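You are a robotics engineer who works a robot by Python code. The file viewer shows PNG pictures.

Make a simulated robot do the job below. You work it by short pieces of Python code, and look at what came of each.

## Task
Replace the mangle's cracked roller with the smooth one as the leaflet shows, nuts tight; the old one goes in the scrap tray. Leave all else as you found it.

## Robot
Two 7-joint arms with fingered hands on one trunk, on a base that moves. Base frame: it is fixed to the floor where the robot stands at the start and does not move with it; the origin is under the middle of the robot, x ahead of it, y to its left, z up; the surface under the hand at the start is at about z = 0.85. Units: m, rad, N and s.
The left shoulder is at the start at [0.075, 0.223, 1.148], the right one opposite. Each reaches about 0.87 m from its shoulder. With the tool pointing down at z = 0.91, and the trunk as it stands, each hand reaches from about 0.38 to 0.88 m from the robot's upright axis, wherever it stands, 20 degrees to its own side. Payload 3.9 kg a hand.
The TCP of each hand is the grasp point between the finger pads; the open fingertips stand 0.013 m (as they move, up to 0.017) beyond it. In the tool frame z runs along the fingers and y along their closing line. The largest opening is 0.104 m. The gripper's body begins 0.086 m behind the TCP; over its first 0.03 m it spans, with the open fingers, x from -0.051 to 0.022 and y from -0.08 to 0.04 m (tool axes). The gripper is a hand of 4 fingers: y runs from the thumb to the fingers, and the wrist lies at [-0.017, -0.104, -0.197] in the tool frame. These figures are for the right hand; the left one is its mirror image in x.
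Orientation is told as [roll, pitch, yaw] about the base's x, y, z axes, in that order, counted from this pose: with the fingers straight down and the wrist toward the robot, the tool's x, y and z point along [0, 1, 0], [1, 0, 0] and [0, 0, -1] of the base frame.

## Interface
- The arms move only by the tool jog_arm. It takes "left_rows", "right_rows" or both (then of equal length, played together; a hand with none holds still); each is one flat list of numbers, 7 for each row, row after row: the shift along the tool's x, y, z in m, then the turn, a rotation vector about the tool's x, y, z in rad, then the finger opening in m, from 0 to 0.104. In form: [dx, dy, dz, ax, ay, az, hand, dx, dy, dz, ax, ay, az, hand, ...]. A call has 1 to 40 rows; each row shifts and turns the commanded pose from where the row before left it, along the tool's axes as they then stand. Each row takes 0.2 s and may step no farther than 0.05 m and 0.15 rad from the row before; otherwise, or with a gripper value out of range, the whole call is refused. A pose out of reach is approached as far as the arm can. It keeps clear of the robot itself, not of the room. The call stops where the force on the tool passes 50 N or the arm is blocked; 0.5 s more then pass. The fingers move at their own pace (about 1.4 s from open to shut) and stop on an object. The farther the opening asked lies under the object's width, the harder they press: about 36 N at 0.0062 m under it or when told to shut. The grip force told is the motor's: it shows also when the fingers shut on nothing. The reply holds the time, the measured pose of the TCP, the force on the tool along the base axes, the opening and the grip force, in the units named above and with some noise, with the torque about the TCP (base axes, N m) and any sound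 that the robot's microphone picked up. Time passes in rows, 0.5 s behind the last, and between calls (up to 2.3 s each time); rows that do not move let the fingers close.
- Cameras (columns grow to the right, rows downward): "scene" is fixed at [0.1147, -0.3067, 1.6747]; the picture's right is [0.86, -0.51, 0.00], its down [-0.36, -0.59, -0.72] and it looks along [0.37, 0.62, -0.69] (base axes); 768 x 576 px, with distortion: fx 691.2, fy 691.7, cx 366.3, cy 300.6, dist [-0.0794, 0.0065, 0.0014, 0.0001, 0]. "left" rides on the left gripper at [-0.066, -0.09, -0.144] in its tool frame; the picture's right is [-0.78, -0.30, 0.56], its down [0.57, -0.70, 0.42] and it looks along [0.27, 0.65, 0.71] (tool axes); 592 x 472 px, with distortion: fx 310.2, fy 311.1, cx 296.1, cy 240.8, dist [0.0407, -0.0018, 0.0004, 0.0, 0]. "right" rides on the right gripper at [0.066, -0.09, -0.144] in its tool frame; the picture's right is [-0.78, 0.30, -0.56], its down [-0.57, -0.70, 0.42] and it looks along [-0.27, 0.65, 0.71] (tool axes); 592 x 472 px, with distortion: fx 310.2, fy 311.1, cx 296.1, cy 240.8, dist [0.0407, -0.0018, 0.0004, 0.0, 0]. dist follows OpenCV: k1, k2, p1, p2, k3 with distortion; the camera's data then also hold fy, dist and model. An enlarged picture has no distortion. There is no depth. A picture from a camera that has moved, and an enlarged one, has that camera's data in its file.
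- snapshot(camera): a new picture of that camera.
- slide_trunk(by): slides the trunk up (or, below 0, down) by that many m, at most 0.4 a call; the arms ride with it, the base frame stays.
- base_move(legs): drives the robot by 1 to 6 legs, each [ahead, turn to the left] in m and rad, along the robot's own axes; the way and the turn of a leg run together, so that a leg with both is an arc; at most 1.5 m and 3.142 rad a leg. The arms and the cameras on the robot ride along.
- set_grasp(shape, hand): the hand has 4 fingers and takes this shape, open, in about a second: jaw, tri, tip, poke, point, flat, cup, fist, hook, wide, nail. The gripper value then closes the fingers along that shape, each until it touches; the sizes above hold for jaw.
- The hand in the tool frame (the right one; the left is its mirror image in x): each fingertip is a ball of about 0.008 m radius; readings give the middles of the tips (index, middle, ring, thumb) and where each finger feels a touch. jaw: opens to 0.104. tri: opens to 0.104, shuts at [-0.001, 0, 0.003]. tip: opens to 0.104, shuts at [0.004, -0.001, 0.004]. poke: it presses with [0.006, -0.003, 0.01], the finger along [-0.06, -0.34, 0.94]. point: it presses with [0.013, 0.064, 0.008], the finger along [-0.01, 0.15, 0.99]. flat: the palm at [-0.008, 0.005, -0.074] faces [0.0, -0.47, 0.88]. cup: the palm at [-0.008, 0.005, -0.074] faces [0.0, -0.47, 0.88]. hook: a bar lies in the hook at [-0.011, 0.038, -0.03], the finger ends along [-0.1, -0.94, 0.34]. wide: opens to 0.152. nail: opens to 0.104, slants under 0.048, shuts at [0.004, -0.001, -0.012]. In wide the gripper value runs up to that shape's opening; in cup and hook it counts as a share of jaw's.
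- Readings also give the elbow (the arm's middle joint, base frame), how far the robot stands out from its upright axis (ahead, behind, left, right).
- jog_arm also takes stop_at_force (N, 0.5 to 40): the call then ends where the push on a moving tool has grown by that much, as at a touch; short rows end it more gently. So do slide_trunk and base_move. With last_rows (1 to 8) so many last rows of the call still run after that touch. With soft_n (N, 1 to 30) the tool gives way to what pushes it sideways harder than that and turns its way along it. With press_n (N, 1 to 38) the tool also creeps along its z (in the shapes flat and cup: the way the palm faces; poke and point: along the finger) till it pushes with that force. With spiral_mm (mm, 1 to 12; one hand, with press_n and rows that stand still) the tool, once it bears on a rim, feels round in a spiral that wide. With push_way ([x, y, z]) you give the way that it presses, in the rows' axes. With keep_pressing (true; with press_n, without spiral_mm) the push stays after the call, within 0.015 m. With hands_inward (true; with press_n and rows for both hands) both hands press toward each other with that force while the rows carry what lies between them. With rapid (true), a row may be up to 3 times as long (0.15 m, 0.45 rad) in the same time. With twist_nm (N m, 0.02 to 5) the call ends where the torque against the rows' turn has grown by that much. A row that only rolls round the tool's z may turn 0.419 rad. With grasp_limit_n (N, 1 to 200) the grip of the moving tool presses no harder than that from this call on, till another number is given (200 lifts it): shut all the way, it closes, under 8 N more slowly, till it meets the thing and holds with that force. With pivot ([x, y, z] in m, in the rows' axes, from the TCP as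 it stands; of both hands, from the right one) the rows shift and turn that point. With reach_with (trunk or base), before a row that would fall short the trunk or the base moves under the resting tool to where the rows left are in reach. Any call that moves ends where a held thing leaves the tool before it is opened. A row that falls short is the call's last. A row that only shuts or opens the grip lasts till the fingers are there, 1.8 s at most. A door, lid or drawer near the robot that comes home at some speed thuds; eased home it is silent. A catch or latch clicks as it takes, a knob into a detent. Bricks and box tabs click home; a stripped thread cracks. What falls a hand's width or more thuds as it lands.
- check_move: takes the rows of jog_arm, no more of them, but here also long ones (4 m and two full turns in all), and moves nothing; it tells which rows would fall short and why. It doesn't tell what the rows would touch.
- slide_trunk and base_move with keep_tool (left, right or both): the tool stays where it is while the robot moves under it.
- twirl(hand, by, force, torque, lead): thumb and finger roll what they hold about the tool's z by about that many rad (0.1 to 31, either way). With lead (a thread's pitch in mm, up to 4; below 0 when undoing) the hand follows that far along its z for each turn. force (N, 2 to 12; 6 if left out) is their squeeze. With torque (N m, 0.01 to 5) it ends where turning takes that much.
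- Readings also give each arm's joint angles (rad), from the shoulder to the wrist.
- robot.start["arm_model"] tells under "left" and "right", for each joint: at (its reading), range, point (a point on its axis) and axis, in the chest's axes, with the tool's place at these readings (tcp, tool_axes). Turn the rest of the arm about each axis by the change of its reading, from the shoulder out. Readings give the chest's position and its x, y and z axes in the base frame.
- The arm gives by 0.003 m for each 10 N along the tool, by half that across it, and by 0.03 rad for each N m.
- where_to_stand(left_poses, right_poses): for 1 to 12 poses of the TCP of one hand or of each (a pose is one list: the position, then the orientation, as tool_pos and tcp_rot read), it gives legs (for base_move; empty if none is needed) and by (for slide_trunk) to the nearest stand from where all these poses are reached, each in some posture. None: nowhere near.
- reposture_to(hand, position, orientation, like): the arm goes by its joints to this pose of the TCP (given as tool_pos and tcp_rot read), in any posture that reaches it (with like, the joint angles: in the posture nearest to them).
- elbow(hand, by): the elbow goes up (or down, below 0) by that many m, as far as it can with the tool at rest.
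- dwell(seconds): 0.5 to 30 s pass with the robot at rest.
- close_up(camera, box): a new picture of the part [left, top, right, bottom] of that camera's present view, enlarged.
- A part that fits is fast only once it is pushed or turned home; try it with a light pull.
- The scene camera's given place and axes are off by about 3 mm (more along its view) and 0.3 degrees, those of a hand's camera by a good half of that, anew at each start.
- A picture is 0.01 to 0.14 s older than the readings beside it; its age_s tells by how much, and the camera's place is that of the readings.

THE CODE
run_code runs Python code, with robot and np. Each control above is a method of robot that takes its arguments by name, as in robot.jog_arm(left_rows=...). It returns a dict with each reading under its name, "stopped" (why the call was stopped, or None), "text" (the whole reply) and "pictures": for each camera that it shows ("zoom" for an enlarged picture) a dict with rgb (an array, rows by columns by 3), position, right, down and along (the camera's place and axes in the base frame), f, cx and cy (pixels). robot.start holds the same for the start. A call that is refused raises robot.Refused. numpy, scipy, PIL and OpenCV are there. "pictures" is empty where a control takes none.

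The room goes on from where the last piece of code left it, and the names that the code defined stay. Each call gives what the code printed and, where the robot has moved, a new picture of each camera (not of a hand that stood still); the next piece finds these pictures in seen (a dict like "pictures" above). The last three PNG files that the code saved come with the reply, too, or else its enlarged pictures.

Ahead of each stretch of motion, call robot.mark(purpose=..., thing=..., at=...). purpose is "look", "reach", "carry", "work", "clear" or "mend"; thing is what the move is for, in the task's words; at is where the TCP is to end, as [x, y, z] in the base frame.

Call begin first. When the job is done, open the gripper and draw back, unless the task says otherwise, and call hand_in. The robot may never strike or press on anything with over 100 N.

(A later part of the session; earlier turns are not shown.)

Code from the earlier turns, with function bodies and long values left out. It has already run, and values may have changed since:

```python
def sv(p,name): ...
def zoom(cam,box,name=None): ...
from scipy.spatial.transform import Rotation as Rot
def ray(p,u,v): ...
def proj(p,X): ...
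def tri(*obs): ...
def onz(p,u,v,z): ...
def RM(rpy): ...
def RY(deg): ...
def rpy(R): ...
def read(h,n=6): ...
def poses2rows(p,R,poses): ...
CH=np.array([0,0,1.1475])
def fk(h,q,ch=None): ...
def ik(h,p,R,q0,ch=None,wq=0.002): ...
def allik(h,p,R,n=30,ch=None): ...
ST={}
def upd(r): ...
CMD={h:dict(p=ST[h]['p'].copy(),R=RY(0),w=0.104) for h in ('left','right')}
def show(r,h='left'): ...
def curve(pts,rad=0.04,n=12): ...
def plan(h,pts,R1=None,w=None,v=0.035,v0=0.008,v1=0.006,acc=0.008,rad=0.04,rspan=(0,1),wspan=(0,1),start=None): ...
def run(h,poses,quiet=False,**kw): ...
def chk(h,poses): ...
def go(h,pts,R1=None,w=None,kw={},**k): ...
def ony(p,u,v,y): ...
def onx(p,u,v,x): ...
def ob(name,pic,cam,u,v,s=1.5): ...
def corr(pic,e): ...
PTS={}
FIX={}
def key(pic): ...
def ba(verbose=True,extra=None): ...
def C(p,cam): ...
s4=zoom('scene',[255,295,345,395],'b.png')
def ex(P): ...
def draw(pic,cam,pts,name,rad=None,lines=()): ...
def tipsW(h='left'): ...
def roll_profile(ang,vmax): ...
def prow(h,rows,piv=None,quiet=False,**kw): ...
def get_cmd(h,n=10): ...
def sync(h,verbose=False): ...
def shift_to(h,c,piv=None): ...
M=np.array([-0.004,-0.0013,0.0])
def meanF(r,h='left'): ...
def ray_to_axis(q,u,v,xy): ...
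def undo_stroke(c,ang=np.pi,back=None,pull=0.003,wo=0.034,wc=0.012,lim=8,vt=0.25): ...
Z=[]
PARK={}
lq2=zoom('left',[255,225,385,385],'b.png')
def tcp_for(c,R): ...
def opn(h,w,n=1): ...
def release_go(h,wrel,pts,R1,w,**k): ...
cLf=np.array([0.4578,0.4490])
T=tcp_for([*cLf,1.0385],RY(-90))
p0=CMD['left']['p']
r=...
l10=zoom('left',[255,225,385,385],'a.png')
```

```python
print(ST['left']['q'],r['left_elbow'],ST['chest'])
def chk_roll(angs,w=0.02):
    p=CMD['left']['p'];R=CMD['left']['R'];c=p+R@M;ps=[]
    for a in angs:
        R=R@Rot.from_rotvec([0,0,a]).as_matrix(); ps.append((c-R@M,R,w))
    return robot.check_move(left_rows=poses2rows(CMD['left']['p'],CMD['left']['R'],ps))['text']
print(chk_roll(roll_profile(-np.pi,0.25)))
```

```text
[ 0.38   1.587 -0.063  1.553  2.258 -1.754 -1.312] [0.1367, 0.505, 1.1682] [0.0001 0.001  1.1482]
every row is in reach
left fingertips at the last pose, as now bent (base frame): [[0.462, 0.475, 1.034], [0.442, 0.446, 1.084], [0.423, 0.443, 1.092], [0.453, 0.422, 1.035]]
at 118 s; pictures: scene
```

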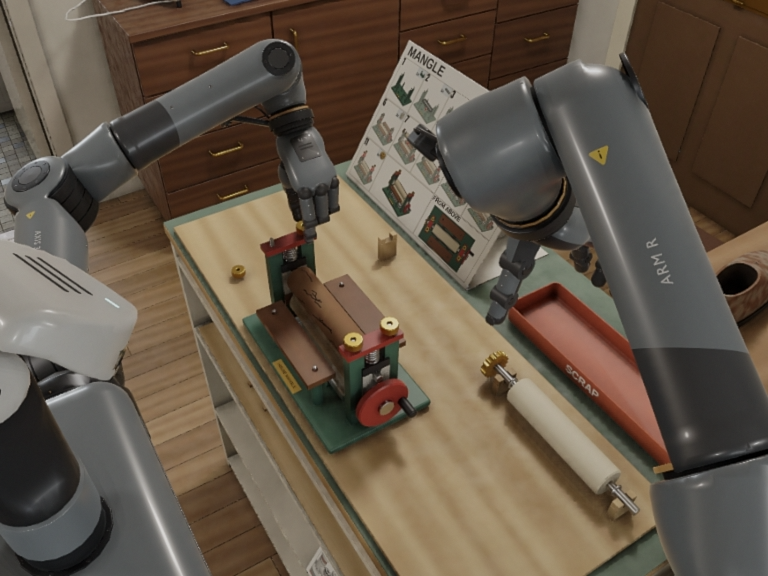

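```python
robot.mark(purpose='work',thing='far nut at the gear end',at=list(T))
wc=0.012
r=prow('left',[[0,0,0,0,0,0,wc],[0,0,0,0,0,-0.05,wc],[0,0,0,0,0,-0.07,wc]],grasp_limit_n=12)
lt=zoom('left',[255,225,385,385],'a.png')
r=prow('left',[[0,0,0,0,0,a,wc] for a in roll_profile(-np.pi+0.12,0.25)]+[[0,0,0,0,0,0,wc]]*2)
print(ST['left']['q'])
lt=zoom('left',[255,225,385,385],'b.png')
```

```text
t 119.2 stop None | p [0.4613 0.449  1.0405] rpy [ -0.1  -0.1 -83.4] w 0.0188 g 12.3 F [-2.9 -1.  -0.7] T [-0.01  0.   -0.02]
    left_touch: [[-0.0071, 0.0108, 0.0042], -, -, [-0.0008, -0.0123, 0.002]] | left joints allow a turn about the tool's z of: [0.698, -4.189]
    pinch at [0.4572 0.4498 1.0405] cmd [0.4578 0.449  1.0385]
t 122.7 stop None | p [0.4544 0.4505 1.0392] rpy [-0.3 -0.1 90.2] w 0.0178 g 12.6 F [-0.2  0.2  3. ] T [ 0.01 -0.02 -0.03]
    left_mean force: [0.15, -1.15, 3.11] | left_touch: [[-0.0072, 0.011, 0.0041], -, -, [-0.0008, -0.0133, 0.0028]] | left joints allow a turn about the tool's z of: [4.887, -1.222]
    pinch at [0.4584 0.4492 1.0392] cmd [0.4578 0.449  1.0385]
[-0.703  2.014  0.742  2.143  1.403 -1.751  2.218]
at 123 s; pictures: scene, left, a.png, b.png
```

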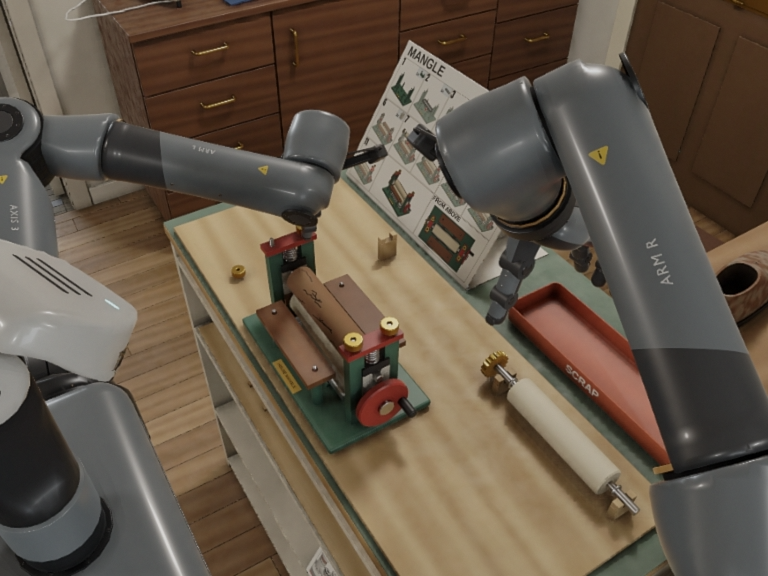

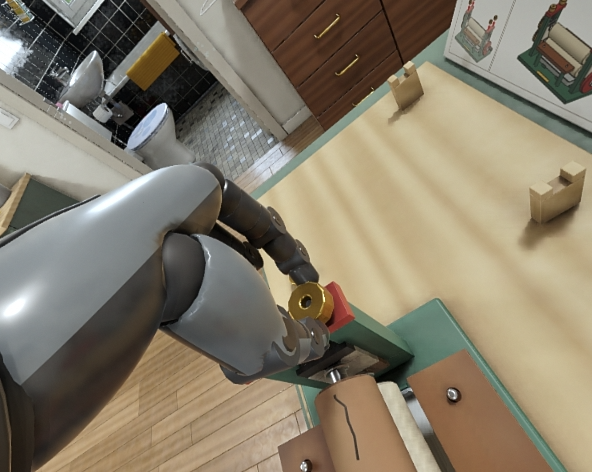

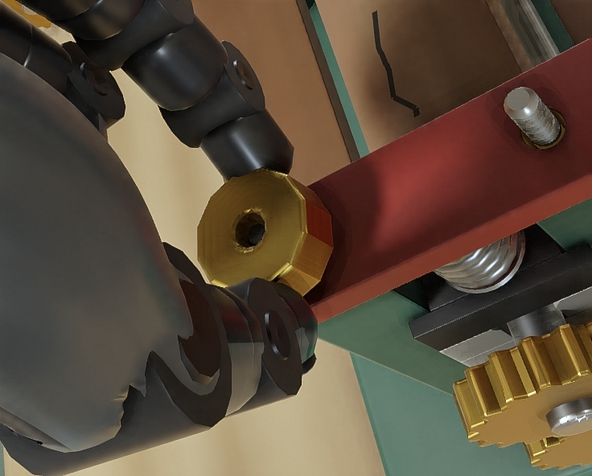

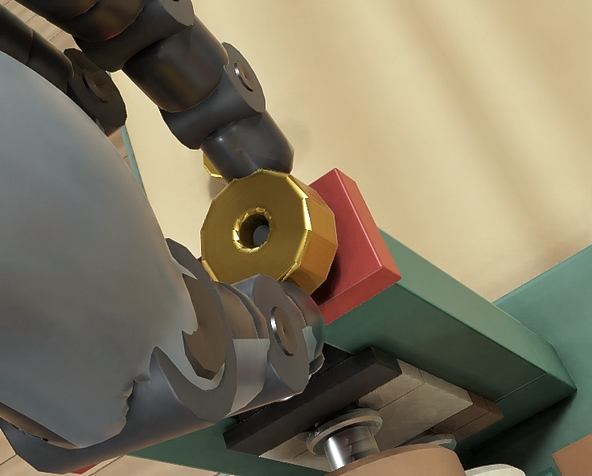

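```python
def undo_stroke(c,ang=np.pi,back=None,pull=0.003,wo=0.034,wc=0.012,lim=8,vt=0.27):
    back=ang if back is None else back
    rows=[]
    d=np.array(shift_to('left',c))
    if back>0:
        rows+=[[0,0,0,0,0,0,wo],list(d)+[0,0,0,wo]]+[[0,0,0,0,0,a,wo] for a in roll_profile(back,0.38)]
    elif np.linalg.norm(d)>2e-4: rows+=[list(d)+[0,0,0,CMD['left']['w']]]
    rows+=[[0,0,0,0,0,0,wc]]+[[0,0,0,0,0,a,wc] for a in roll_profile(-ang,vt)]
    if pull: rows+=[[0,0,-pull,0,0,0,wc]]+[[0,0,0,0,0,0,wc]]*3
    r=prow('left',rows,quiet=True,grasp_limit_n=lim); s=ST['left']
    print('t',r['time'],r['stopped'],'F',meanF(r),'T',s['T'],'w',s['w'],'pinch',s['p']+s['R']@M,'yaw',np.degrees(rpy(s['R'])[2]).round(0),r.get('left_touch'),[l for l in r['text'].split('\n') if 'sound' in l or 'heard' in l])
    return r
def undo_nut(cxy,n0,z0=1.0385,nmax=11):
    for n in range(n0,nmax):
        pull=0.003 if n>=7 else 0
        r=undo_stroke([*cxy,z0+0.0005*n],back=(0 if n==0 else None),pull=pull,lim=12 if n==0 else 8)
        F=meanF(r)
        if r['stopped']: return 'stopped'
        if np.linalg.norm(F[:2])>10: return 'side force'
        if pull and F[2]>-1.1 and np.linalg.norm(F[:2])<1.5: return 'free after %d'%(n+1)
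        cxy+=np.clip((F[:2]-[-0.4,0])*0.00003,-0.0002,0.0002)
    return 'not free'
print(undo_nut(cLf,1),cLf)
lt=zoom('left',[255,225,385,385],'a.png'); st=zoom('scene',[235,185,335,265],'b.png')
```

```text
t 130.9 None F [ 0.  -0.2  2.5] T [ 0.04  0.01 -0.04] w 0.0183 pinch [0.4585 0.4493 1.0395] yaw 90.0 [[-0.0059, 0.0105, 0.0034], None, None, [-0.0011, -0.0135, 0.0034]] []
t 138.9 None F [ 0.6  0.2 -0.7] T [ 0.   -0.04 -0.02] w 0.0193 pinch [0.4578 0.4499 1.04  ] yaw 90.0 [[-0.0066, 0.0105, 0.0038], None, None, [-0.0022, -0.0141, 0.0025]] []
t 146.5 None F [-0.1 -0.4 -0.1] T [ 0.   -0.02 -0.01] w 0.0214 pinch [0.4583 0.4493 1.0407] yaw 90.0 [[-0.0061, 0.0104, 0.0036], None, None, [-0.0007, -0.0125, 0.0016]] []
t 154.3 None F [ 0.6 -1.8  0.1] T [ 0.02  0.   -0.02] w 0.0215 pinch [0.4566 0.4495 1.0402] yaw 90.0 [[-0.0058, 0.0108, 0.0039], None, None, [-0.0018, -0.013, 0.0032]] []
t 161.9 None F [-1.1 -1.5  1.1] T [ 0.01  0.01 -0.03] w 0.0211 pinch [0.4573 0.4479 1.0421] yaw 90.0 [[-0.0066, 0.011, 0.0038], None, None, [-0.0018, -0.0135, 0.0031]] []
t 169.8 None F [1.5 0.6 1.5] T [ 0.02 -0.02 -0.01] w 0.0167 pinch [0.4574 0.4483 1.0422] yaw 90.0 [[-0.0059, 0.0111, 0.0052], None, None, [-0.0017, -0.0132, 0.0029]] []
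t 178.5 None F [-0.8  -0.8  -2.98] T [ 0.01  0.04 -0.02] w 0.0213 pinch [0.4582 0.4489 1.043 ] yaw 89.0 [[-0.0066, 0.0103, 0.0045], None, None, [-0.0023, -0.0126, 0.002]] []
t 187.7 None F [ 0.02 -0.14 -0.4 ] T [ 0.02  0.03 -0.01] w 0.023 pinch [0.4583 0.4472 1.0449] yaw 89.0 [[-0.0061, 0.0113, 0.0033], None, None, [-0.0019, -0.0134, 0.002]] []
free after 9 [0.4579 0.4489]
at 188 s; pictures: scene, left, a.png, b.png
```

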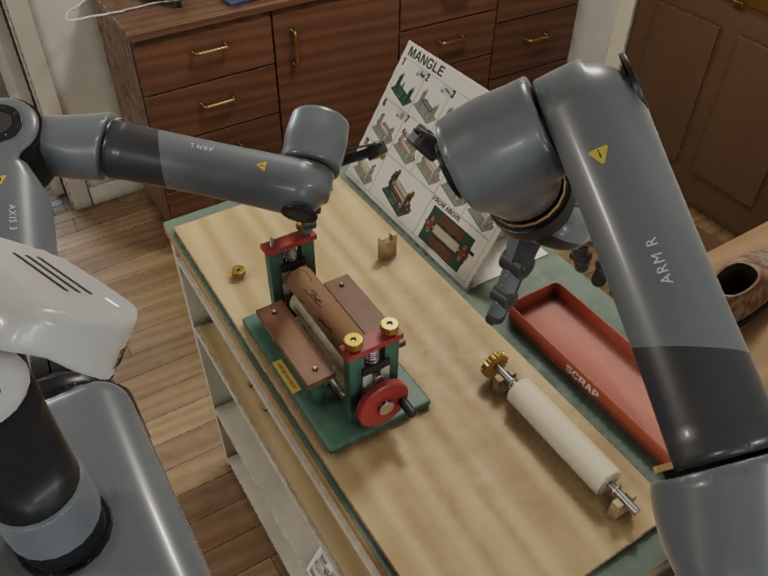

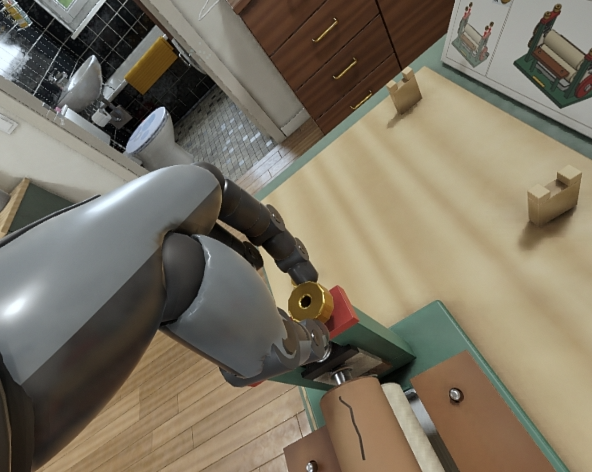

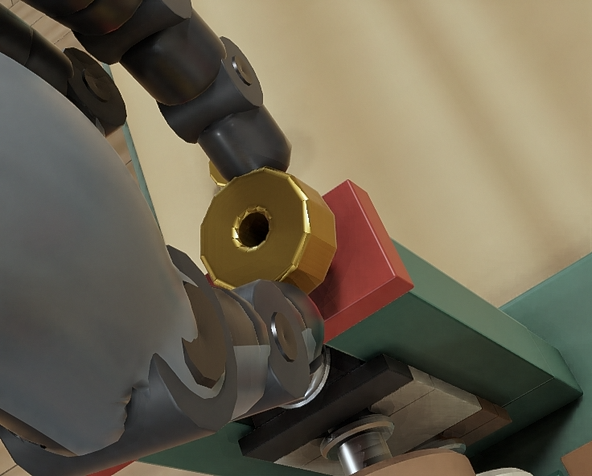

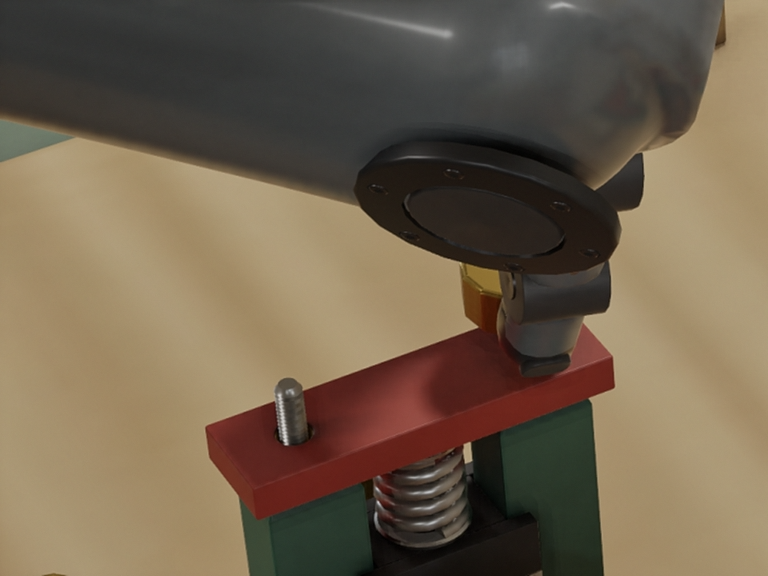

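```python
def park_nut(name,xy,thing,via=()):
    robot.mark(purpose='carry',thing=thing,at=[xy[0],xy[1],0.875])
    p0=CMD['left']['p']; pic0=zoom('left',[255,225,385,385])
    r=go('left',[p0+[0,0,0.045],*via,[xy[0],xy[1],1.088],[xy[0],xy[1],0.882]],RY(0),v0=0.004,v1=0.004,rad=[0.025]+[0.07]*(1+len(via)),rspan=(0.06,0.6))
    if r['stopped']: return
    r=go('left',[[xy[0],xy[1],0.871]],v=0.002,v0=0.002,v1=0.002,kw=dict(stop_at_force=2))
    sync('left',True)
    PARK[name]=dict(p=ST['left']['p'].copy(),cmd=CMD['left']['p'].copy(),R=CMD['left']['R'].copy(),pic=zoom('left',[255,225,385,385],'a.png'),pic0=pic0)
    zoom('scene',[180,190,280,290],'b.png')
park_nut('nLf',[0.39,0.636],'far nut at the gear end')
# reach of the strokes at the crank end
for cx in (0.4043,0.458):
  for y0,y1 in [(-90,90),(-120,60),(-135,45)]:
    ps=[(np.array([0.39,0.636,1.09]),RY(0),0.03),(tcp_for([cx,0.21,1.09],RY(y0)),RY(y0),0.03)]+[(tcp_for([cx,0.21,1.039],RY(a)),RY(a),0.03) for a in np.linspace(y0,y1,13)]
    print(cx,y0,y1,robot.check_move(left_rows=poses2rows(CMD['left']['p'],CMD['left']['R'],ps))['text'].split('\n')[0])
```

```text
t 192.4 stop None | p [0.3904 0.6366 0.8805] rpy [ 0.  -0.1 -0.5] w 0.0211 g 8.3 F [-0.1  0.2 -0.4] T [ 0.   -0.01 -0.01]
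    left_touch: [[-0.0071, 0.012, 0.0036], -, -, [-0.0025, -0.0124, 0.0033]] | left joints allow a turn about the tool's z of: [2.793, -2.967]
    meas-cmd mm [ 0.4  0.6 -1.5]
t 194.1 stop stopped in row 6 (left hand): the force on the tool changed by as much as was asked; the commanded pose now lies on the row's line, as far along as the tool got | p [0.3923 0.6363 0.8761] rpy [ 0.1 -0.2 -0.5] w 0.0212 g 7.6 F [-0.2  0.3  1.1] T [ 0.   -0.01  0.04]
    left_touch: [[-0.0059, 0.0113, 0.0039], -, -, [-0.0012, -0.0117, 0.0032]] | left joints allow a turn about the tool's z of: [2.793, -2.967] | stopped in row 6 (left hand): the force on the tool changed by as much as was asked; the commanded pose now lies on the row's line, as far along as the tool got
    meas-cmd mm [0. 0. 0.]
cmd [0.3919 0.6365 0.8753] [ 0.02 -0.04 -0.62] rms 0.00027
0.4043 -90 90 left hand would fall short: row 7, 8, 9, 10, 11, 12, 13, 14, 15 (row 7: joint 1, 4 at its end (1 is at the shoulder); short by 0.002 m and 0.209 rad; another posture of the arm reaches the last pose; with reach_with the robot looks for a place from which the rows are in reach)
0.4043 -120 60 left hand would fall short: row 9, 10, 11, 12, 13, 14, 15 (row 9: joint 1, 4 at its end (1 is at the shoulder); short by 0.002 m and 0.209 rad; another posture of the arm reaches the last pose; with reach_with the robot looks for a place from which the rows are in reach)
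0.4043 -135 45 left hand would fall short: row 10, 11, 12, 13, 14, 15 (row 10: joint 1, 4 at its end (1 is at the shoulder); short by 0.002 m and 0.209 rad; another posture of the arm reaches the last pose; with reach_with the robot looks for a place from which the rows are in reach)
0.458 -90 90 every row is in reach
0.458 -120 60 every row is in reach
0.458 -135 45 every row is in reach
at 194 s; pictures: scene, left, a.png, b.png
```

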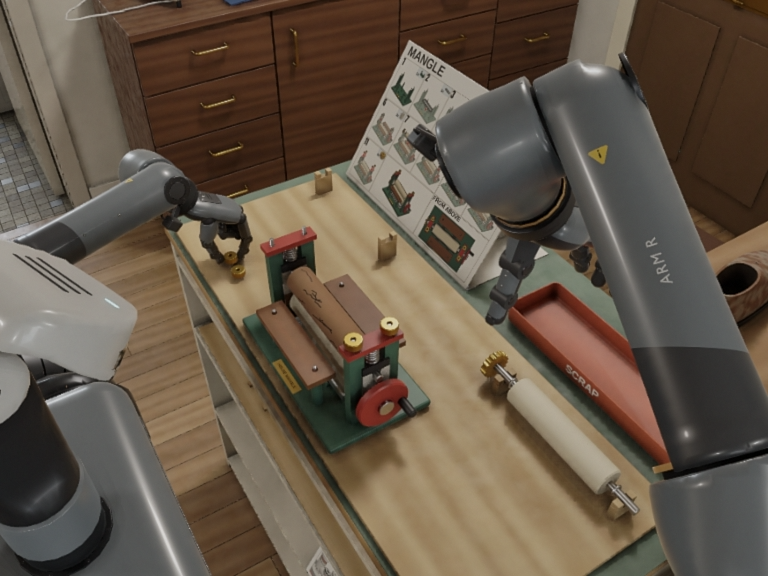

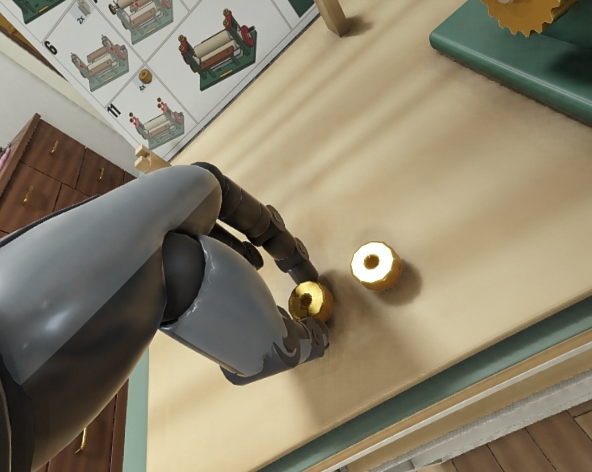

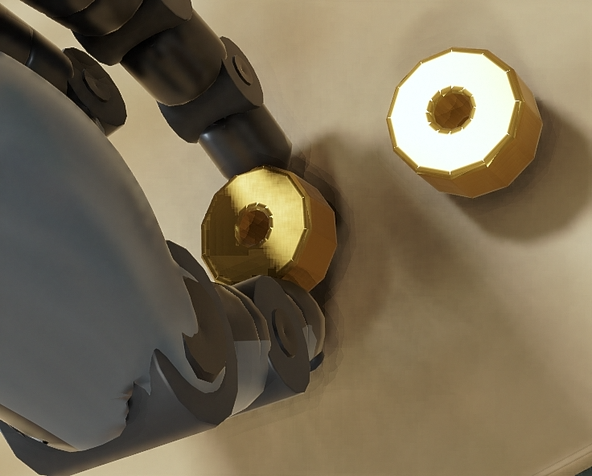

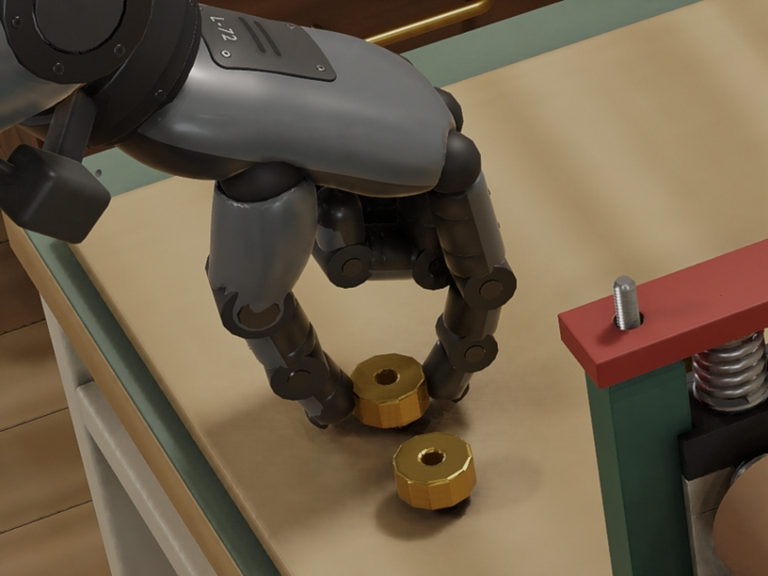

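```python
print(ST['left']['q'],ST['chest'])
qs=np.array([0.46,1.27,0,2.2,2.04,-1.56,-0.62])
for dz in (0,-0.04,-0.08,-0.12):
    ch=CH+[0,0,dz]; q=qs.copy(); out=[]
    for a in range(-135,91,15):
        q,e=ik('left',tcp_for([0.4043,0.21,1.039],RY(a)),RY(a),q,ch,0.001); out.append((a,round(e*1000,1),round(q[0],2),round(q[3],2),round(q[5],2)))
    print(dz,out)
Mr=M*[-1,1,1]
for cx in (0.4043,0.458):
  for y0,y1 in [(-90,70),(-60,70)]:
    ps=[(np.array([cx,0.21,1.09])-RY(y0)@Mr,RY(y0),0.03)]+[(np.array([cx,0.21,1.039])-RY(a)@Mr,RY(a),0.03) for a in np.linspace(y0,y1,14)]
    print(cx,y0,y1,robot.check_move(right_rows=poses2rows(CMD['right']['p'],CMD['right']['R'],ps))['text'].split('\n')[0])
```

```text
[-0.606  1.147  0.627  1.752  1.454 -1.018 -0.295] [-0.0009 -0.0006  1.148 ]
0 [(-135, np.float64(0.0), np.float64(0.71), np.float64(2.06), np.float64(-1.96)), (-120, np.float64(0.0), np.float64(0.62), np.float64(2.11), np.float64(-1.81)), (-105, np.float64(0.0), np.float64(0.5), np.float64(2.19), np.float64(-1.66)), (-90, np.float64(0.0), np.float64(0.36), np.float64(2.27), np.float64(-1.52)), (-75, np.float64(0.0), np.float64(0.22), np.float64(2.37), np.float64(-1.41)), (-60, np.float64(0.0), np.float64(0.09), np.float64(2.46), np.float64(-1.33)), (-45, np.float64(6.6), np.float64(-1.1), np.float64(2.46), np.float64(-0.88)), (-30, np.float64(27.0), np.float64(-1.1), np.float64(2.46), np.float64(-0.92)), (-15, np.float64(42.3), np.float64(-1.1), np.float64(2.46), np.float64(-1.02)), (0, np.float64(50.9), np.float64(-1.1), np.float64(2.46), np.float64(-1.16)), (15, np.float64(51.9), np.float64(-1.1), np.float64(2.46), np.float64(-1.34)), (30, np.float64(45.5), np.float64(-1.1), np.float64(2.46), np.float64(-1.52)), (45, np.float64(32.6), np.float64(-1.1), np.float64(2.46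), np.float64(-1.68)), (60, np.float64(14.9), np.float64(-1.1), np.float64(2.46), np.float64(-1.79)), (75, np.float64(0.0), np.float64(-1.08), np.float64(2.44), np.float64(-1.87)), (90, np.float64(0.0), np.float64(-1.07), np.float64(2.33), np.float64(-1.92))]
-0.04 [(-135, np.float64(0.0), np.float64(0.84), np.float64(2.01), np.float64(-1.96)), (-120, np.float64(0.0), np.float64(0.75), np.float64(2.07), np.float64(-1.8)), (-105, np.float64(0.0), np.float64(0.64), np.float64(2.14), np.float64(-1.64)), (-90, np.float64(0.0), np.float64(0.49), np.float64(2.22), np.float64(-1.47)), (-75, np.float64(0.0), np.float64(0.29), np.float64(2.31), np.float64(-1.36)), (-60, np.float64(0.0), np.float64(0.14), np.float64(2.41), np.float64(-1.31)), (-45, np.float64(0.1), np.float64(-0.51), np.float64(2.46), np.float64(-1.05)), (-30, np.float64(15.9), np.float64(-1.1), np.float64(2.46), np.float64(-1.01)), (-15, np.float64(30.9), np.float64(-1.1), np.float64(2.46), np.float64(-1.11)), (0, np.float64(39.3), np.float64(-1.1), np.float64(2.46), np.float64(-1.25)), (15, np.float64(40.5), np.float64(-1.1), np.float64(2.46), np.float64(-1.43)), (30, np.float64(34.4), np.float64(-1.1), np.float64(2.46), np.float64(-1.6)), (45, np.float64(22.0), np.float64(-1.1), np.float64(2.46), np.float64(-1.75)), (60, np.float64(4.8), np.float64(-1.07), np.float64(2.46), np.float64(-1.86)), (75, np.float64(0.0), np.float64(-1.06), np.float64(2.39), np.float64(-1.95)), (90, np.float64(0.0), np.float64(-0.91), np.float64(2.28), np.float64(-1.96))]
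-0.08 [(-135, np.float64(0.0), np.float64(0.98), np.float64(1.95), np.float64(-1.96)), (-120, np.float64(0.0), np.float64(0.91), np.float64(2.01), np.float64(-1.8)), (-105, np.float64(0.0), np.float64(0.82), np.float64(2.08), np.float64(-1.62)), (-90, np.float64(0.0), np.float64(0.72), np.float64(2.16), np.float64(-1.43)), (-75, np.float64(0.0), np.float64(0.4), np.float64(2.23), np.float64(-1.28)), (-60, np.float64(0.0), np.float64(0.18), np.float64(2.34), np.float64(-1.29)), (-45, np.float64(0.0), np.float64(0.09), np.float64(2.43), np.float64(-1.29)), (-30, np.float64(1.2), np.float64(-1.01), np.float64(2.46), np.float64(-1.1)), (-15, np.float64(15.6), np.float64(-1.06), np.float64(2.46), np.float64(-1.19)), (0, np.float64(23.8), np.float64(-1.02), np.float64(2.46), np.float64(-1.33)), (15, np.float64(25.0), np.float64(-1.0), np.float64(2.46), np.float64(-1.49)), (30, np.float64(19.2), np.float64(-0.98), np.float64(2.46), np.float64(-1.65)), (45, np.float64(7.4), np.float64(-0.95), np.float64(2.46), np.float64(-1.78)), (60, np.float64(0.0), np.float64(-0.94), np.float64(2.42), np.float64(-1.9)), (75, np.float64(0.0), np.float64(-0.82), np.float64(2.33), np.float64(-1.96)), (90, np.float64(0.0), np.float64(-0.67), np.float64(2.22), np.float64(-1.96))]
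-0.12 [(-135, np.float64(0.0), np.float64(1.17), np.float64(1.88), np.float64(-1.96)), (-120, np.float64(0.0), np.float64(1.12), np.float64(1.94), np.float64(-1.8)), (-105, np.float64(0.0), np.float64(1.07), np.float64(2.01), np.float64(-1.63)), (-90, np.float64(0.0), np.float64(1.03), np.float64(2.09), np.float64(-1.46)), (-75, np.float64(0.0), np.float64(1.01), np.float64(2.18), np.float64(-1.29)), (-60, np.float64(0.0), np.float64(1.0), np.float64(2.27), np.float64(-1.15)), (-45, np.float64(0.0), np.float64(0.98), np.float64(2.37), np.float64(-1.04)), (-30, np.float64(0.0), np.float64(0.93), np.float64(2.45), np.float64(-0.97)), (-15, np.float64(3.4), np.float64(0.72), np.float64(2.46), np.float64(-0.84)), (0, np.float64(12.6), np.float64(0.63), np.float64(2.46), np.float64(-0.94)), (15, np.float64(13.9), np.float64(0.53), np.float64(2.46), np.float64(-1.08)), (30, np.float64(7.6), np.float64(0.41), np.float64(2.46), np.float64(-1.23)), (45, np.float64(0.0), np.float64(0.27), np.float64(2.44), np.float64(-1.4)), (60, np.float64(0.0), np.float64(0.04), np.float64(2.35), np.float64(-1.59)), (75, np.float64(0.0), np.float64(-0.2), np.float64(2.25), np.float64(-1.78)), (90, np.float64(1.4), np.float64(-0.45), np.float64(2.15), np.float64(-1.96))]
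0.4043 -90 70 right hand would fall short: row 1, 2, 3, 4, 5, 6 (row 1: the arm would meet the robot's body; short by 0.079 m and 0.471 rad; another posture of the arm reaches the last pose; with reach_with the robot looks for a place from which the rows are in reach)
0.4043 -60 70 right hand would fall short: row 1, 2, 3 (row 1: the arm would meet the robot's body; short by 0.038 m and 0.157 rad; another posture of the arm reaches the last pose; with reach_with the robot looks for a place from which the rows are in reach)
0.458 -90 70 right hand would fall short: row 1, 2, 3, 4, 5, 6 (row 1: the arm would meet the robot's body; short by 0.082 m and 0.524 rad; another posture of the arm reaches the last pose; with reach_with the robot looks for a place from which the rows are in reach)
0.458 -60 70 right hand would fall short: row 1, 2, 3 (row 1: the arm would meet the robot's body; short by 0.035 m and 0.157 rad; another posture of the arm reaches the last pose; with reach_with the robot looks for a place from which the rows are in reach)
at 194 s; pictures: scene
```

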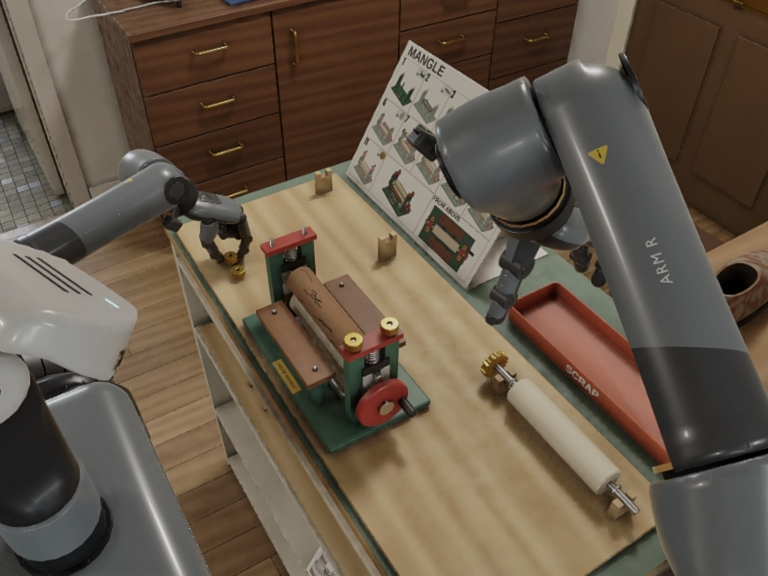

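```python
qs=np.array([1.35,0.33,-0.92,1.79,1.4,-1.3,0.06])
def sweep(h,q,poses,ch=None):
    for lab,p,R in poses:
        q,e=ik(h,np.array(p),R,q,ch,0.001); print(lab,round(e*1000,1),q.round(2),'elb',fk(h,q,ch)[2][3].round(2))
    return q
for cx in (0.4043,0.458):
    print(cx)
    sweep('right',qs,[(a,np.array([cx,0.21,1.039])-RY(a)@Mr,RY(a)) for a in (90,60,30,0,-15,-30,-45)])
    sweep('right',qs,[(a,np.array([cx,0.21,1.039])-RY(a)@Mr,RY(a)) for a in (120,135,150,165,180)])
print('park');sweep('right',qs,[('a',[0.39,0.08,0.875],RY(90)),('b',[0.39,0.0,0.875],RY(90)),('c',[0.52,0.08,0.875],RY(90)),('d',[0.52,-0.03,0.875],RY(90)),('roller',[0.627,0.03,0.9],RY(0)),('tray',[0.79,0.1,0.885],RM([0,-0.4,0]))])
q0=ST['right']['q']
for tgt in [([0.43,0.12,1.16],0),([0.408,0.21,1.10],0),([0.408,0.21,1.10],-20)]:
    q1,e=ik('right',np.array(tgt[0]),RY(tgt[1]),np.array([1.7,0.1,-1.2,1.6,1.0,-1.6,1.7]),None,0.001); print(tgt,q1.round(2),e)
    for t in np.linspace(0,1,6):
        p,R,pts=fk('right',q0+(q1-q0)*t); print('  ',p.round(2),'z',R[:,2].round(1),'wrist',pts[5].round(2))
```

```text
0.4043
90 0.0 [ 1.34  0.33 -0.93  1.86  1.37 -1.3   0.13] elb [ 0.38 -0.22  1.11]
60 0.0 [ 1.33  0.32 -1.    1.99  1.01 -1.43  0.76] elb [ 0.37 -0.22  1.1 ]
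30 0.0 [ 1.38  0.22 -1.07  1.98  0.82 -1.71  1.3 ] elb [ 0.37 -0.18  1.11]
0 0.0 [ 1.54  0.13 -1.14  1.87  0.91 -1.96  1.84] elb [ 0.37 -0.14  1.15]
-15 0.0 [ 1.74  0.14 -1.23  1.79  1.16 -1.96  2.16] elb [ 0.37 -0.13  1.2 ]
-30 0.0 [ 1.9   0.11 -1.29  1.68  1.39 -1.96  2.41] elb [ 0.35 -0.11  1.24]
-45 0.0 [ 2.03  0.05 -1.35  1.54  1.61 -1.96  2.61] elb [ 0.33 -0.08  1.27]
120 0.0 [ 1.36  0.2  -0.83  1.61  1.66 -1.46 -0.51] elb [ 0.37 -0.18  1.11]
135 0.0 [ 1.4   0.12 -0.79  1.45  1.77 -1.59 -0.78] elb [ 0.37 -0.16  1.12]
150 0.0 [ 1.46  0.04 -0.77  1.29  1.84 -1.74 -1.04] elb [ 0.37 -0.13  1.13]
165 0.0 [ 1.54 -0.05 -0.76  1.12  1.88 -1.89 -1.3 ] elb [ 0.36 -0.1   1.14]
180 0.0 [ 1.7  -0.08 -0.89  0.94  2.03 -1.96 -1.6 ] elb [ 0.35 -0.08  1.18]
0.458
90 0.0 [ 1.37  0.31 -0.91  1.67  1.43 -1.29 -0.03] elb [ 0.38 -0.21  1.12]
60 0.0 [ 1.34  0.32 -0.97  1.83  1.05 -1.37  0.61] elb [ 0.38 -0.21  1.11]
30 0.0 [ 1.37  0.24 -1.04  1.84  0.81 -1.63  1.17] elb [ 0.37 -0.19  1.11]
0 0.0 [ 1.43  0.08 -1.06  1.72  0.74 -1.94  1.63] elb [ 0.37 -0.14  1.12]
-15 0.0 [ 1.63  0.11 -1.18  1.65  0.99 -1.96  1.97] elb [ 0.37 -0.13  1.17]
-30 0.0 [ 1.81  0.09 -1.27  1.53  1.24 -1.96  2.24] elb [ 0.36 -0.11  1.22]
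-45 0.0 [ 1.96  0.03 -1.36  1.38  1.48 -1.96  2.45] elb [ 0.34 -0.08  1.25]
120 0.0 [ 1.41  0.15 -0.79  1.37  1.68 -1.51 -0.67] elb [ 0.37 -0.17  1.12]
135 0.0 [ 1.48  0.07 -0.76  1.18  1.76 -1.65 -0.95] elb [ 0.37 -0.14  1.14]
150 0.0 [ 1.57 -0.03 -0.73  0.96  1.81 -1.8  -1.24] elb [ 0.36 -0.1   1.15]
165 0.0 [ 1.71 -0.16 -0.71  0.67  1.81 -1.96 -1.56] elb [ 0.34 -0.06  1.18]
180 10.7 [ 1.98 -0.2  -1.29  0.42  2.4  -1.96 -1.97] elb [ 0.31 -0.03  1.23]
park
a 0.0 [ 0.88  0.72 -1.08  2.22  1.16 -1.1  -0.04] elb [ 0.31 -0.36  1.03]
b 0.0 [ 0.77  0.98 -0.97  2.35  1.31 -1.06 -0.19] elb [ 0.26 -0.43  1.05]
c 0.0 [ 1.03  0.59 -1.01  1.74  1.42 -1.11 -0.38] elb [ 0.34 -0.32  1.05]
d 0.0 [ 0.89  0.86 -0.88  1.89  1.56 -1.15 -0.55] elb [ 0.3  -0.39  1.05]
roller 0.0 [ 0.97  0.4  -0.97  1.63  0.44 -1.51  1.17] elb [ 0.34 -0.27  1.01]
tray 0.0 [ 1.27  0.02 -1.26  0.65  0.2  -0.84  1.41] elb [ 0.35 -0.14  1.06]
([0.43, 0.12, 1.16], 0) [ 1.74  0.49 -0.96  2.01  1.26 -1.96  1.75] 3.7441258415164588e-06
   [0.51 0.01 1.23] z [ 0.  0. -1.] wrist [ 0.4  -0.    1.43]
   [0.36 0.21 1.32] z [-0.4  0.8 -0.4] wrist [0.36 0.02 1.43]
   [0.33 0.24 1.49] z [-0.1  0.7  0.7] wrist [0.34 0.03 1.43]
   [0.44 0.23 1.49] z [0.8 0.5 0.3] wrist [0.34 0.05 1.43]
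   [0.5  0.21 1.33] z [ 0.6  0.3 -0.7] wrist [0.34 0.07 1.4 ]
   [0.43 0.12 1.16] z [-0. -0. -1.] wrist [0.33 0.1  1.36]
([0.408, 0.21, 1.1], 0) [ 1.76  0.2  -1.1   1.82  1.13 -1.91  1.85] 2.2653898200856654e-06
   [0.51 0.01 1.23] z [ 0.  0. -1.] wrist [ 0.4  -0.    1.43]
   [0.37 0.23 1.3 ] z [-0.4  0.8 -0.4] wrist [0.36 0.04 1.42]
   [0.33 0.29 1.45] z [-0.1  0.8  0.6] wrist [0.34 0.07 1.41]
   [0.44 0.3  1.44] z [0.8 0.5 0.2] wrist [0.34 0.11 1.39]
   [0.48 0.29 1.27] z [ 0.6  0.3 -0.7] wrist [0.33 0.15 1.35]
   [0.41 0.21 1.1 ] z [-0. -0. -1.] wrist [0.3  0.19 1.3 ]
([0.408, 0.21, 1.1], -20) [ 1.95  0.17 -1.19  1.69  1.37 -1.96  2.18] 4.53251038829207e-06
   [0.51 0.01 1.23] z [ 0.  0. -1.] wrist [ 0.4  -0.    1.43]
   [0.36 0.23 1.31] z [-0.4  0.8 -0.3] wrist [0.36 0.04 1.43]
   [0.34 0.3  1.46] z [0.  0.8 0.6] wrist [0.34 0.08 1.43]
   [0.44 0.32 1.44] z [0.8 0.6 0. ] wrist [0.34 0.13 1.41]
   [0.48 0.31 1.26] z [ 0.5  0.3 -0.8] wrist [0.33 0.18 1.37]
   [0.41 0.21 1.1 ] z [-0.  0. -1.] wrist [0.3  0.23 1.3 ]
at 194 s; pictures: none, as the robot has not moved
```

```python
MM={'left':M,'right':M*[-1,1,1]}
cRn=np.array([0.4044,0.2098]); cRf=np.array([0.4580,0.2098])
Y0=-5
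P=np.array([*cRn,1.10])-RY(Y0)@MM['right']
q1,e=ik('right',P,RY(Y0),np.array([1.76,0.2,-1.1,1.82,1.13,-1.85,1.85]),None,0.001); print(q1,e)
robot.mark(purpose='reach',thing='near nut at the crank end',at=[float(P[0]),float(P[1]),1.039])
r=upd(robot.set_grasp(shape='tip',hand='right'))
try:
    r=upd(robot.reposture_to(hand='right',position=[float(x) for x in P],orientation=[0,0,float(np.radians(Y0))],like=[float(x) for x in q1])); print(r['text'])
except robot.Refused as ex_: print('refused',ex_)
```

```text
[ 1.7787  0.1948 -1.1036  1.8125  1.1672 -1.952   1.9375] 6.502508729688219e-07
time: 200.3
left_tool_pos: [0.3923, 0.6362, 0.8763]
left_tcp_rot: [0.001, -0.004, -0.009]
left_wrist_force: [0.8, 0.6, 0.6]
left_wrist_torque: [0.02, 0.0, 0.03]
left_gripper_width: 0.0202
left_grasp_force: 7.6
left_shape: tip
left_fingertips: [[-0.0077, 0.0169, 0.0045], [0.0105, -0.0012, -0.0566], [0.0298, -0.0047, -0.065], [-0.0014, -0.0184, 0.0031]]
left_touch: [[-0.0071, 0.0118, 0.0039], -, -, [-0.0037, -0.0109, 0.0028]]
left_joint angles: [-0.606, 1.147, 0.628, 1.752, 1.454, -1.018, -0.295]
left_elbow: [-0.0251, 0.4899, 1.0672]
right_tool_pos: [0.4056, 0.2053, 1.0992]
right_tcp_rot: [0.0, 0.001, -0.083]
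right_wrist_force: [-0.4, 0.7, -0.1]
right_wrist_torque: [-0.04, -0.02, 0.0]
right_gripper_width: 0.0979
right_grasp_force: 0.2
right_shape: tip
right_fingertips: [[0.0117, 0.059, 0.003], [-0.011, -0.0027, -0.045], [-0.0297, -0.0071, -0.0534], [-0.0006, -0.0596, 0.0003]]
right_joint angles: [1.934, 0.283, -1.216, 1.831, 1.325, -1.798, 1.988]
right_elbow: [0.3535, -0.1494, 1.2707]
trunk travel left (down, up): [-0.601, 0.339]
robot x, y, heading: [-0.0007, 0.001, -0.003]
stands out: [0.473, 0.235, 0.697, 0.289]
chest position: [-0.0008, -0.0006, 1.1481]
chest axes: [[1.0, 0.0, -0.0001], [0.0, 1.0, 0.0], [0.0001, 0.0, 1.0]]
at 200 s; pictures: scene, right
```

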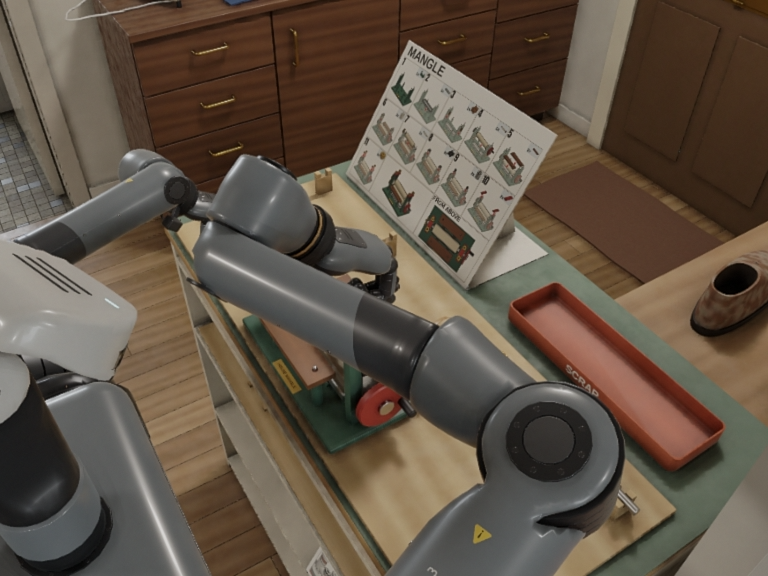

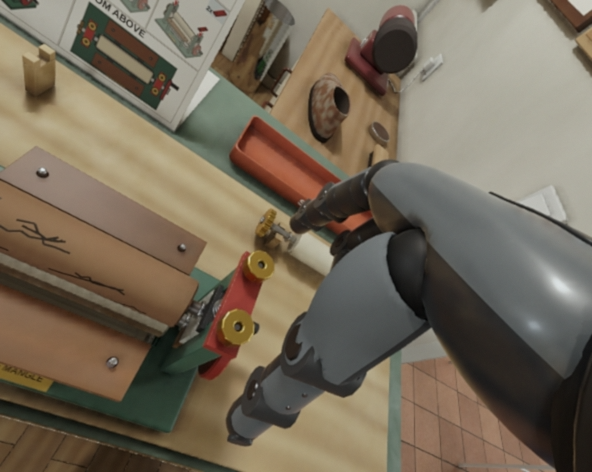

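```python
zoom('scene',[392,125,482,210],'a.png'); rA=zoom('right',[165,235,295,385],'b.png'); rB=zoom('right',[10,135,210,385],'c.png')
sync('right',True); CMD['right']['w']=0.104
```

```text
cmd [0.4053 0.2057 1.1   ] [ 0.    0.   -4.99] rms 0.00026
at 200 s; pictures: scene, a.png, b.png, c.png
```

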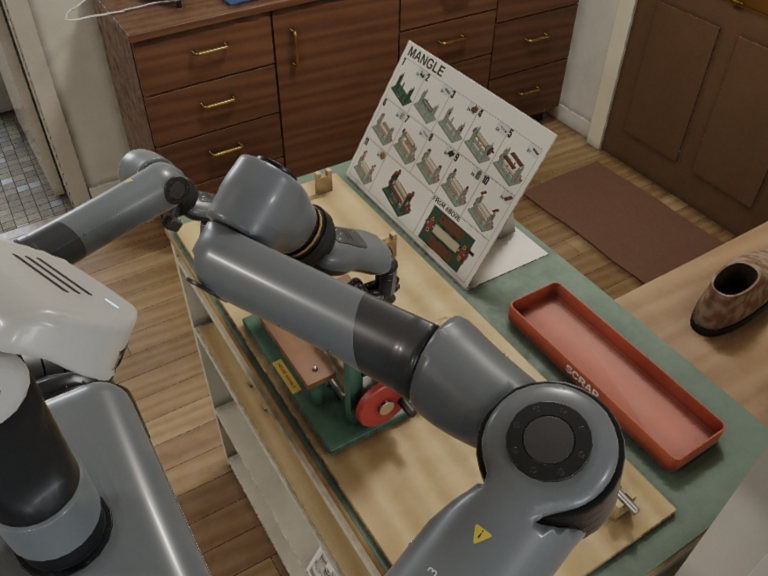

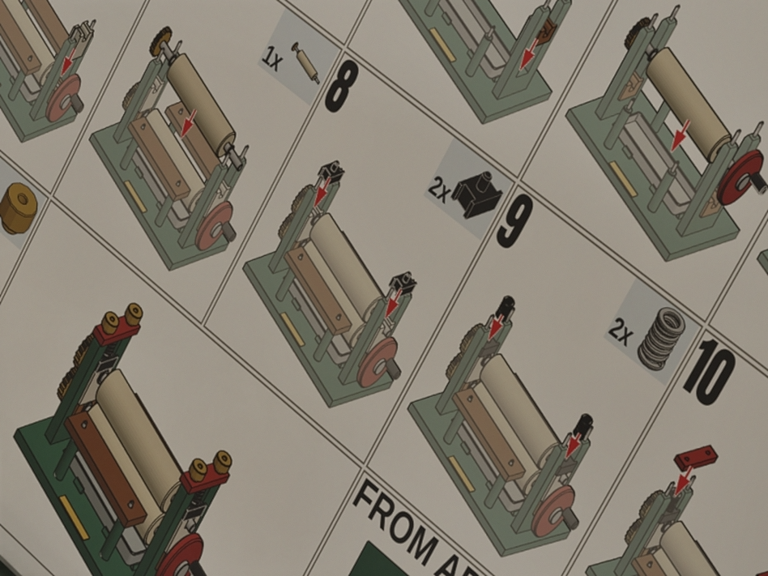

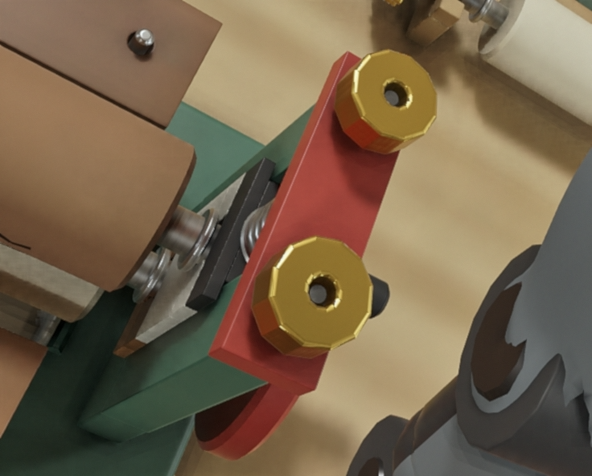

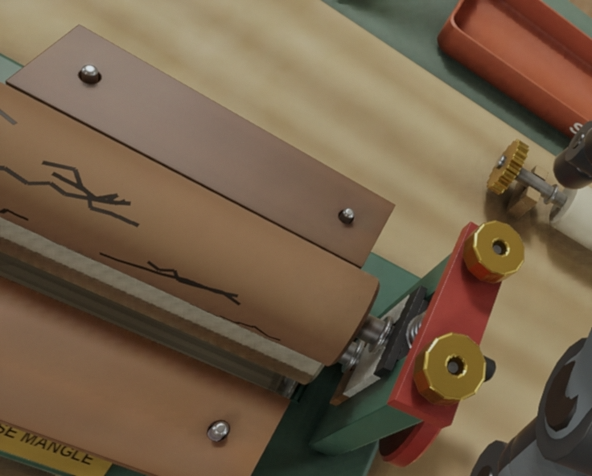

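```python
ob('nRn',rA,'right',322,292);ob('nRf',rA,'right',396,94);ob('bRin',rA,'right',218,349,2.5);ob('bRon',rA,'right',315,391,2.5)
ob('pinLf',rB,'right',89,71,1.5);ob('pinRn',rB,'right',220,429,1.5);ob('pinRn',s4,'scene',469,412,2)
FIX['nLn']=(np.array([0.4042,0.4489,1.0413]),np.array([0.0003,0.0004,0.003])); FIX['nLf']=(np.array([0.4579,0.4489,1.0413]),np.array([0.0003,0.0004,0.003]))
ba(extra=ex)
zoom('scene',[440,145,460,160],'a.png')
```

```text
scene [ 0.4  0.3 -1.2 -1.  -0.4  1. ] +- [1.5 1.6 2.7 1.6 1.5 1.6]
left [-1.  -0.1  1.7 -1.  -0.9 -1.5] +- [0.7 0.6 1.  1.6 1.6 1.6]
right [ 1.2 -0.1  4.1 -2.4 -0.2  0.3] +- [0.9 0.8 1.3 2.1 1.8 1.6]
bLin [0.3891 0.4373 1.0228] [0.4 0.4 1.2]
bLon [0.3888 0.4621 1.0227] [0.5 0.5 1.2]
bRin [0.3895 0.2211 1.0229] [0.5 0.8 1.2]
bRon [0.3899 0.1972 1.0229] [0.6 0.9 1.2]
brdLi [0.3947 0.4136 0.945 ] [0.6 1.  1.8]
brdLn [0.3509 0.4138 0.9442] [0.5 0.5 1.4]
nLf [0.4578 0.4492 1.0399] [0.2 0.3 1.2]
nLn [0.4042 0.4489 1.0399] [0.2 0.3 1.2]
nRf [0.4581 0.2095 1.0399] [0.5 0.8 1.2]
nRn [0.4043 0.2095 1.0398] [0.5 0.8 1.2]
pinLf [0.4888 0.3947 0.9497] [0.7 0.7 1.7]
pinLn [0.3731 0.3943 0.9504] [0.4 0.4 1.4]
pinRn [0.3731 0.2642 0.9508] [0.7 0.9 1.7]
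r1 [0.6147 0.1504 0.8943] [1.1 0.9 1.9]
r2 [0.6389 0.1502 0.8936] [1.1 0.9 1.9]
r3 [ 0.6166 -0.0888  0.8907] [1.4 1.5 2.2]
r3b [ 0.6122 -0.0957  0.8597] [1.4 1.5 2.3]
r4 [ 0.6418 -0.0897  0.8891] [1.5 1.5 2.2]
shaftend [ 0.6294 -0.1113  0.8902] [1.5 1.5 2.2]
rms 0.59 [('bLon', 'left', array([-3.8, -0.1]))]
at 200 s; pictures: a.png
```

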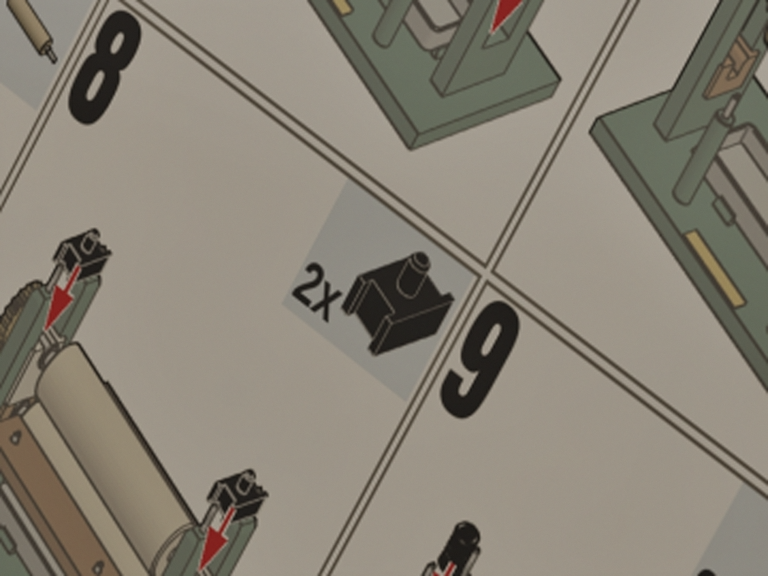

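```python
def run2(pl,pr,**kw):
    n=max(len(pl),len(pr)); pl=pl+[pl[-1]]*(n-len(pl)); pr=pr+[pr[-1]]*(n-len(pr)); assert n<=40,n
    rows=dict(left_rows=poses2rows(CMD['left']['p'],CMD['left']['R'],pl),right_rows=poses2rows(CMD['right']['p'],CMD['right']['R'],pr))
    c=robot.check_move(**rows)
    if 'fall short' in c['text']: print(c['text']); raise RuntimeError('not in reach')
    r=upd(robot.jog_arm(**rows,**kw))
    for h,ps in (('left',pl),('right',pr)):
        CMD[h]=dict(p=ps[-1][0].copy(),R=ps[-1][1].copy(),w=ps[-1][2])
        if r['stopped']: sync(h)
        show(r,h); print('    meas-cmd mm',((ST[h]['p']-CMD[h]['p'])*1000).round(1))
    return r
def show(r,h='left'):
    s=ST[h]
    print(h,'t',r.get('time'),'stop',r.get('stopped'),'| p',s['p'],'rpy',np.degrees(rpy(s['R'])).round(1),'w',s['w'],'g',s['g'],'F',s['F'],'T',s['T'])
    o='right' if h=='left' else 'left'
    extra=[l for l in r['text'].split('\n') if not any(l.startswith(k) for k in ('time',h+'_tool_pos',h+'_tcp_rot',h+'_wrist_force:',h+'_wrist_torque:',h+'_gripper_width',h+'_grasp_force',h+'_shape',h+'_fingertips',h+'_joint',h+'_elbow',o,'trunk travel','robot x','stands out','chest','stopped in'))]
    if extra: print('   ',' | '.join(extra))
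def tcp_for(c,R,h='left'): return np.array(c,float)-R@MM[h]
cRn=np.array([0.4043,0.2093]); cRf=np.array([0.4581,0.2093])
p0=CMD['left']['p']; st=dict(CMD['left']); st['w']=0.036
TL=tcp_for([0.431,0.449,1.075],RY(-90))
pl=opn('left',0.036)+plan('left',[[p0[0],p0[1],1.09],TL+[0,0.02,0.015],TL],RY(-90),0.04,start=st,v0=0.006,rad=[0.07,0.02],rspan=(0.25,0.95))
pr=plan('right',[tcp_for([*cRn,1.038],RY(Y0),'right')],RY(Y0),0.038,v=0.006,v0=0.002,v1=0.003,wspan=(0,0.05))
print(len(pl),len(pr))
r=run2(pl,pr)
rC=zoom('right',[207,225,337,385],'a.png'); print(proj(C(rC,'right'),PTS['nRn']),ST['right']['tips'])
```

```text
20 11
left t 204.7 stop None | p [0.435  0.4467 1.0749] rpy [  0.    0.2 -89.9] w 0.0395 g 0.0 F [-0.9  0.1  0.6] T [ 0.03 -0.03 -0.02]
    left joints allow a turn about the tool's z of: [0.349, -4.363]
    meas-cmd mm [ 0.  -1.  -0.1]
right t 204.7 stop None | p [0.4044 0.206  1.0359] rpy [ 0.   0.1 -4.8] w 0.0381 g 0.0 F [ 0.5 -0.4  0.9] T [-0.01 -0.01 -0.02]
    right joints allow a turn about the tool's z of: [0.698, -3.316]
    meas-cmd mm [-0.8  0.8 -2.1]
[[342.8329 231.7575]] [[ 0.0086  0.026   0.0036]
 [-0.011  -0.0027 -0.045 ]
 [-0.0297 -0.0071 -0.0534]
 [ 0.0007 -0.0282  0.0027]]
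at 205 s; pictures: scene, right, left, a.png
```

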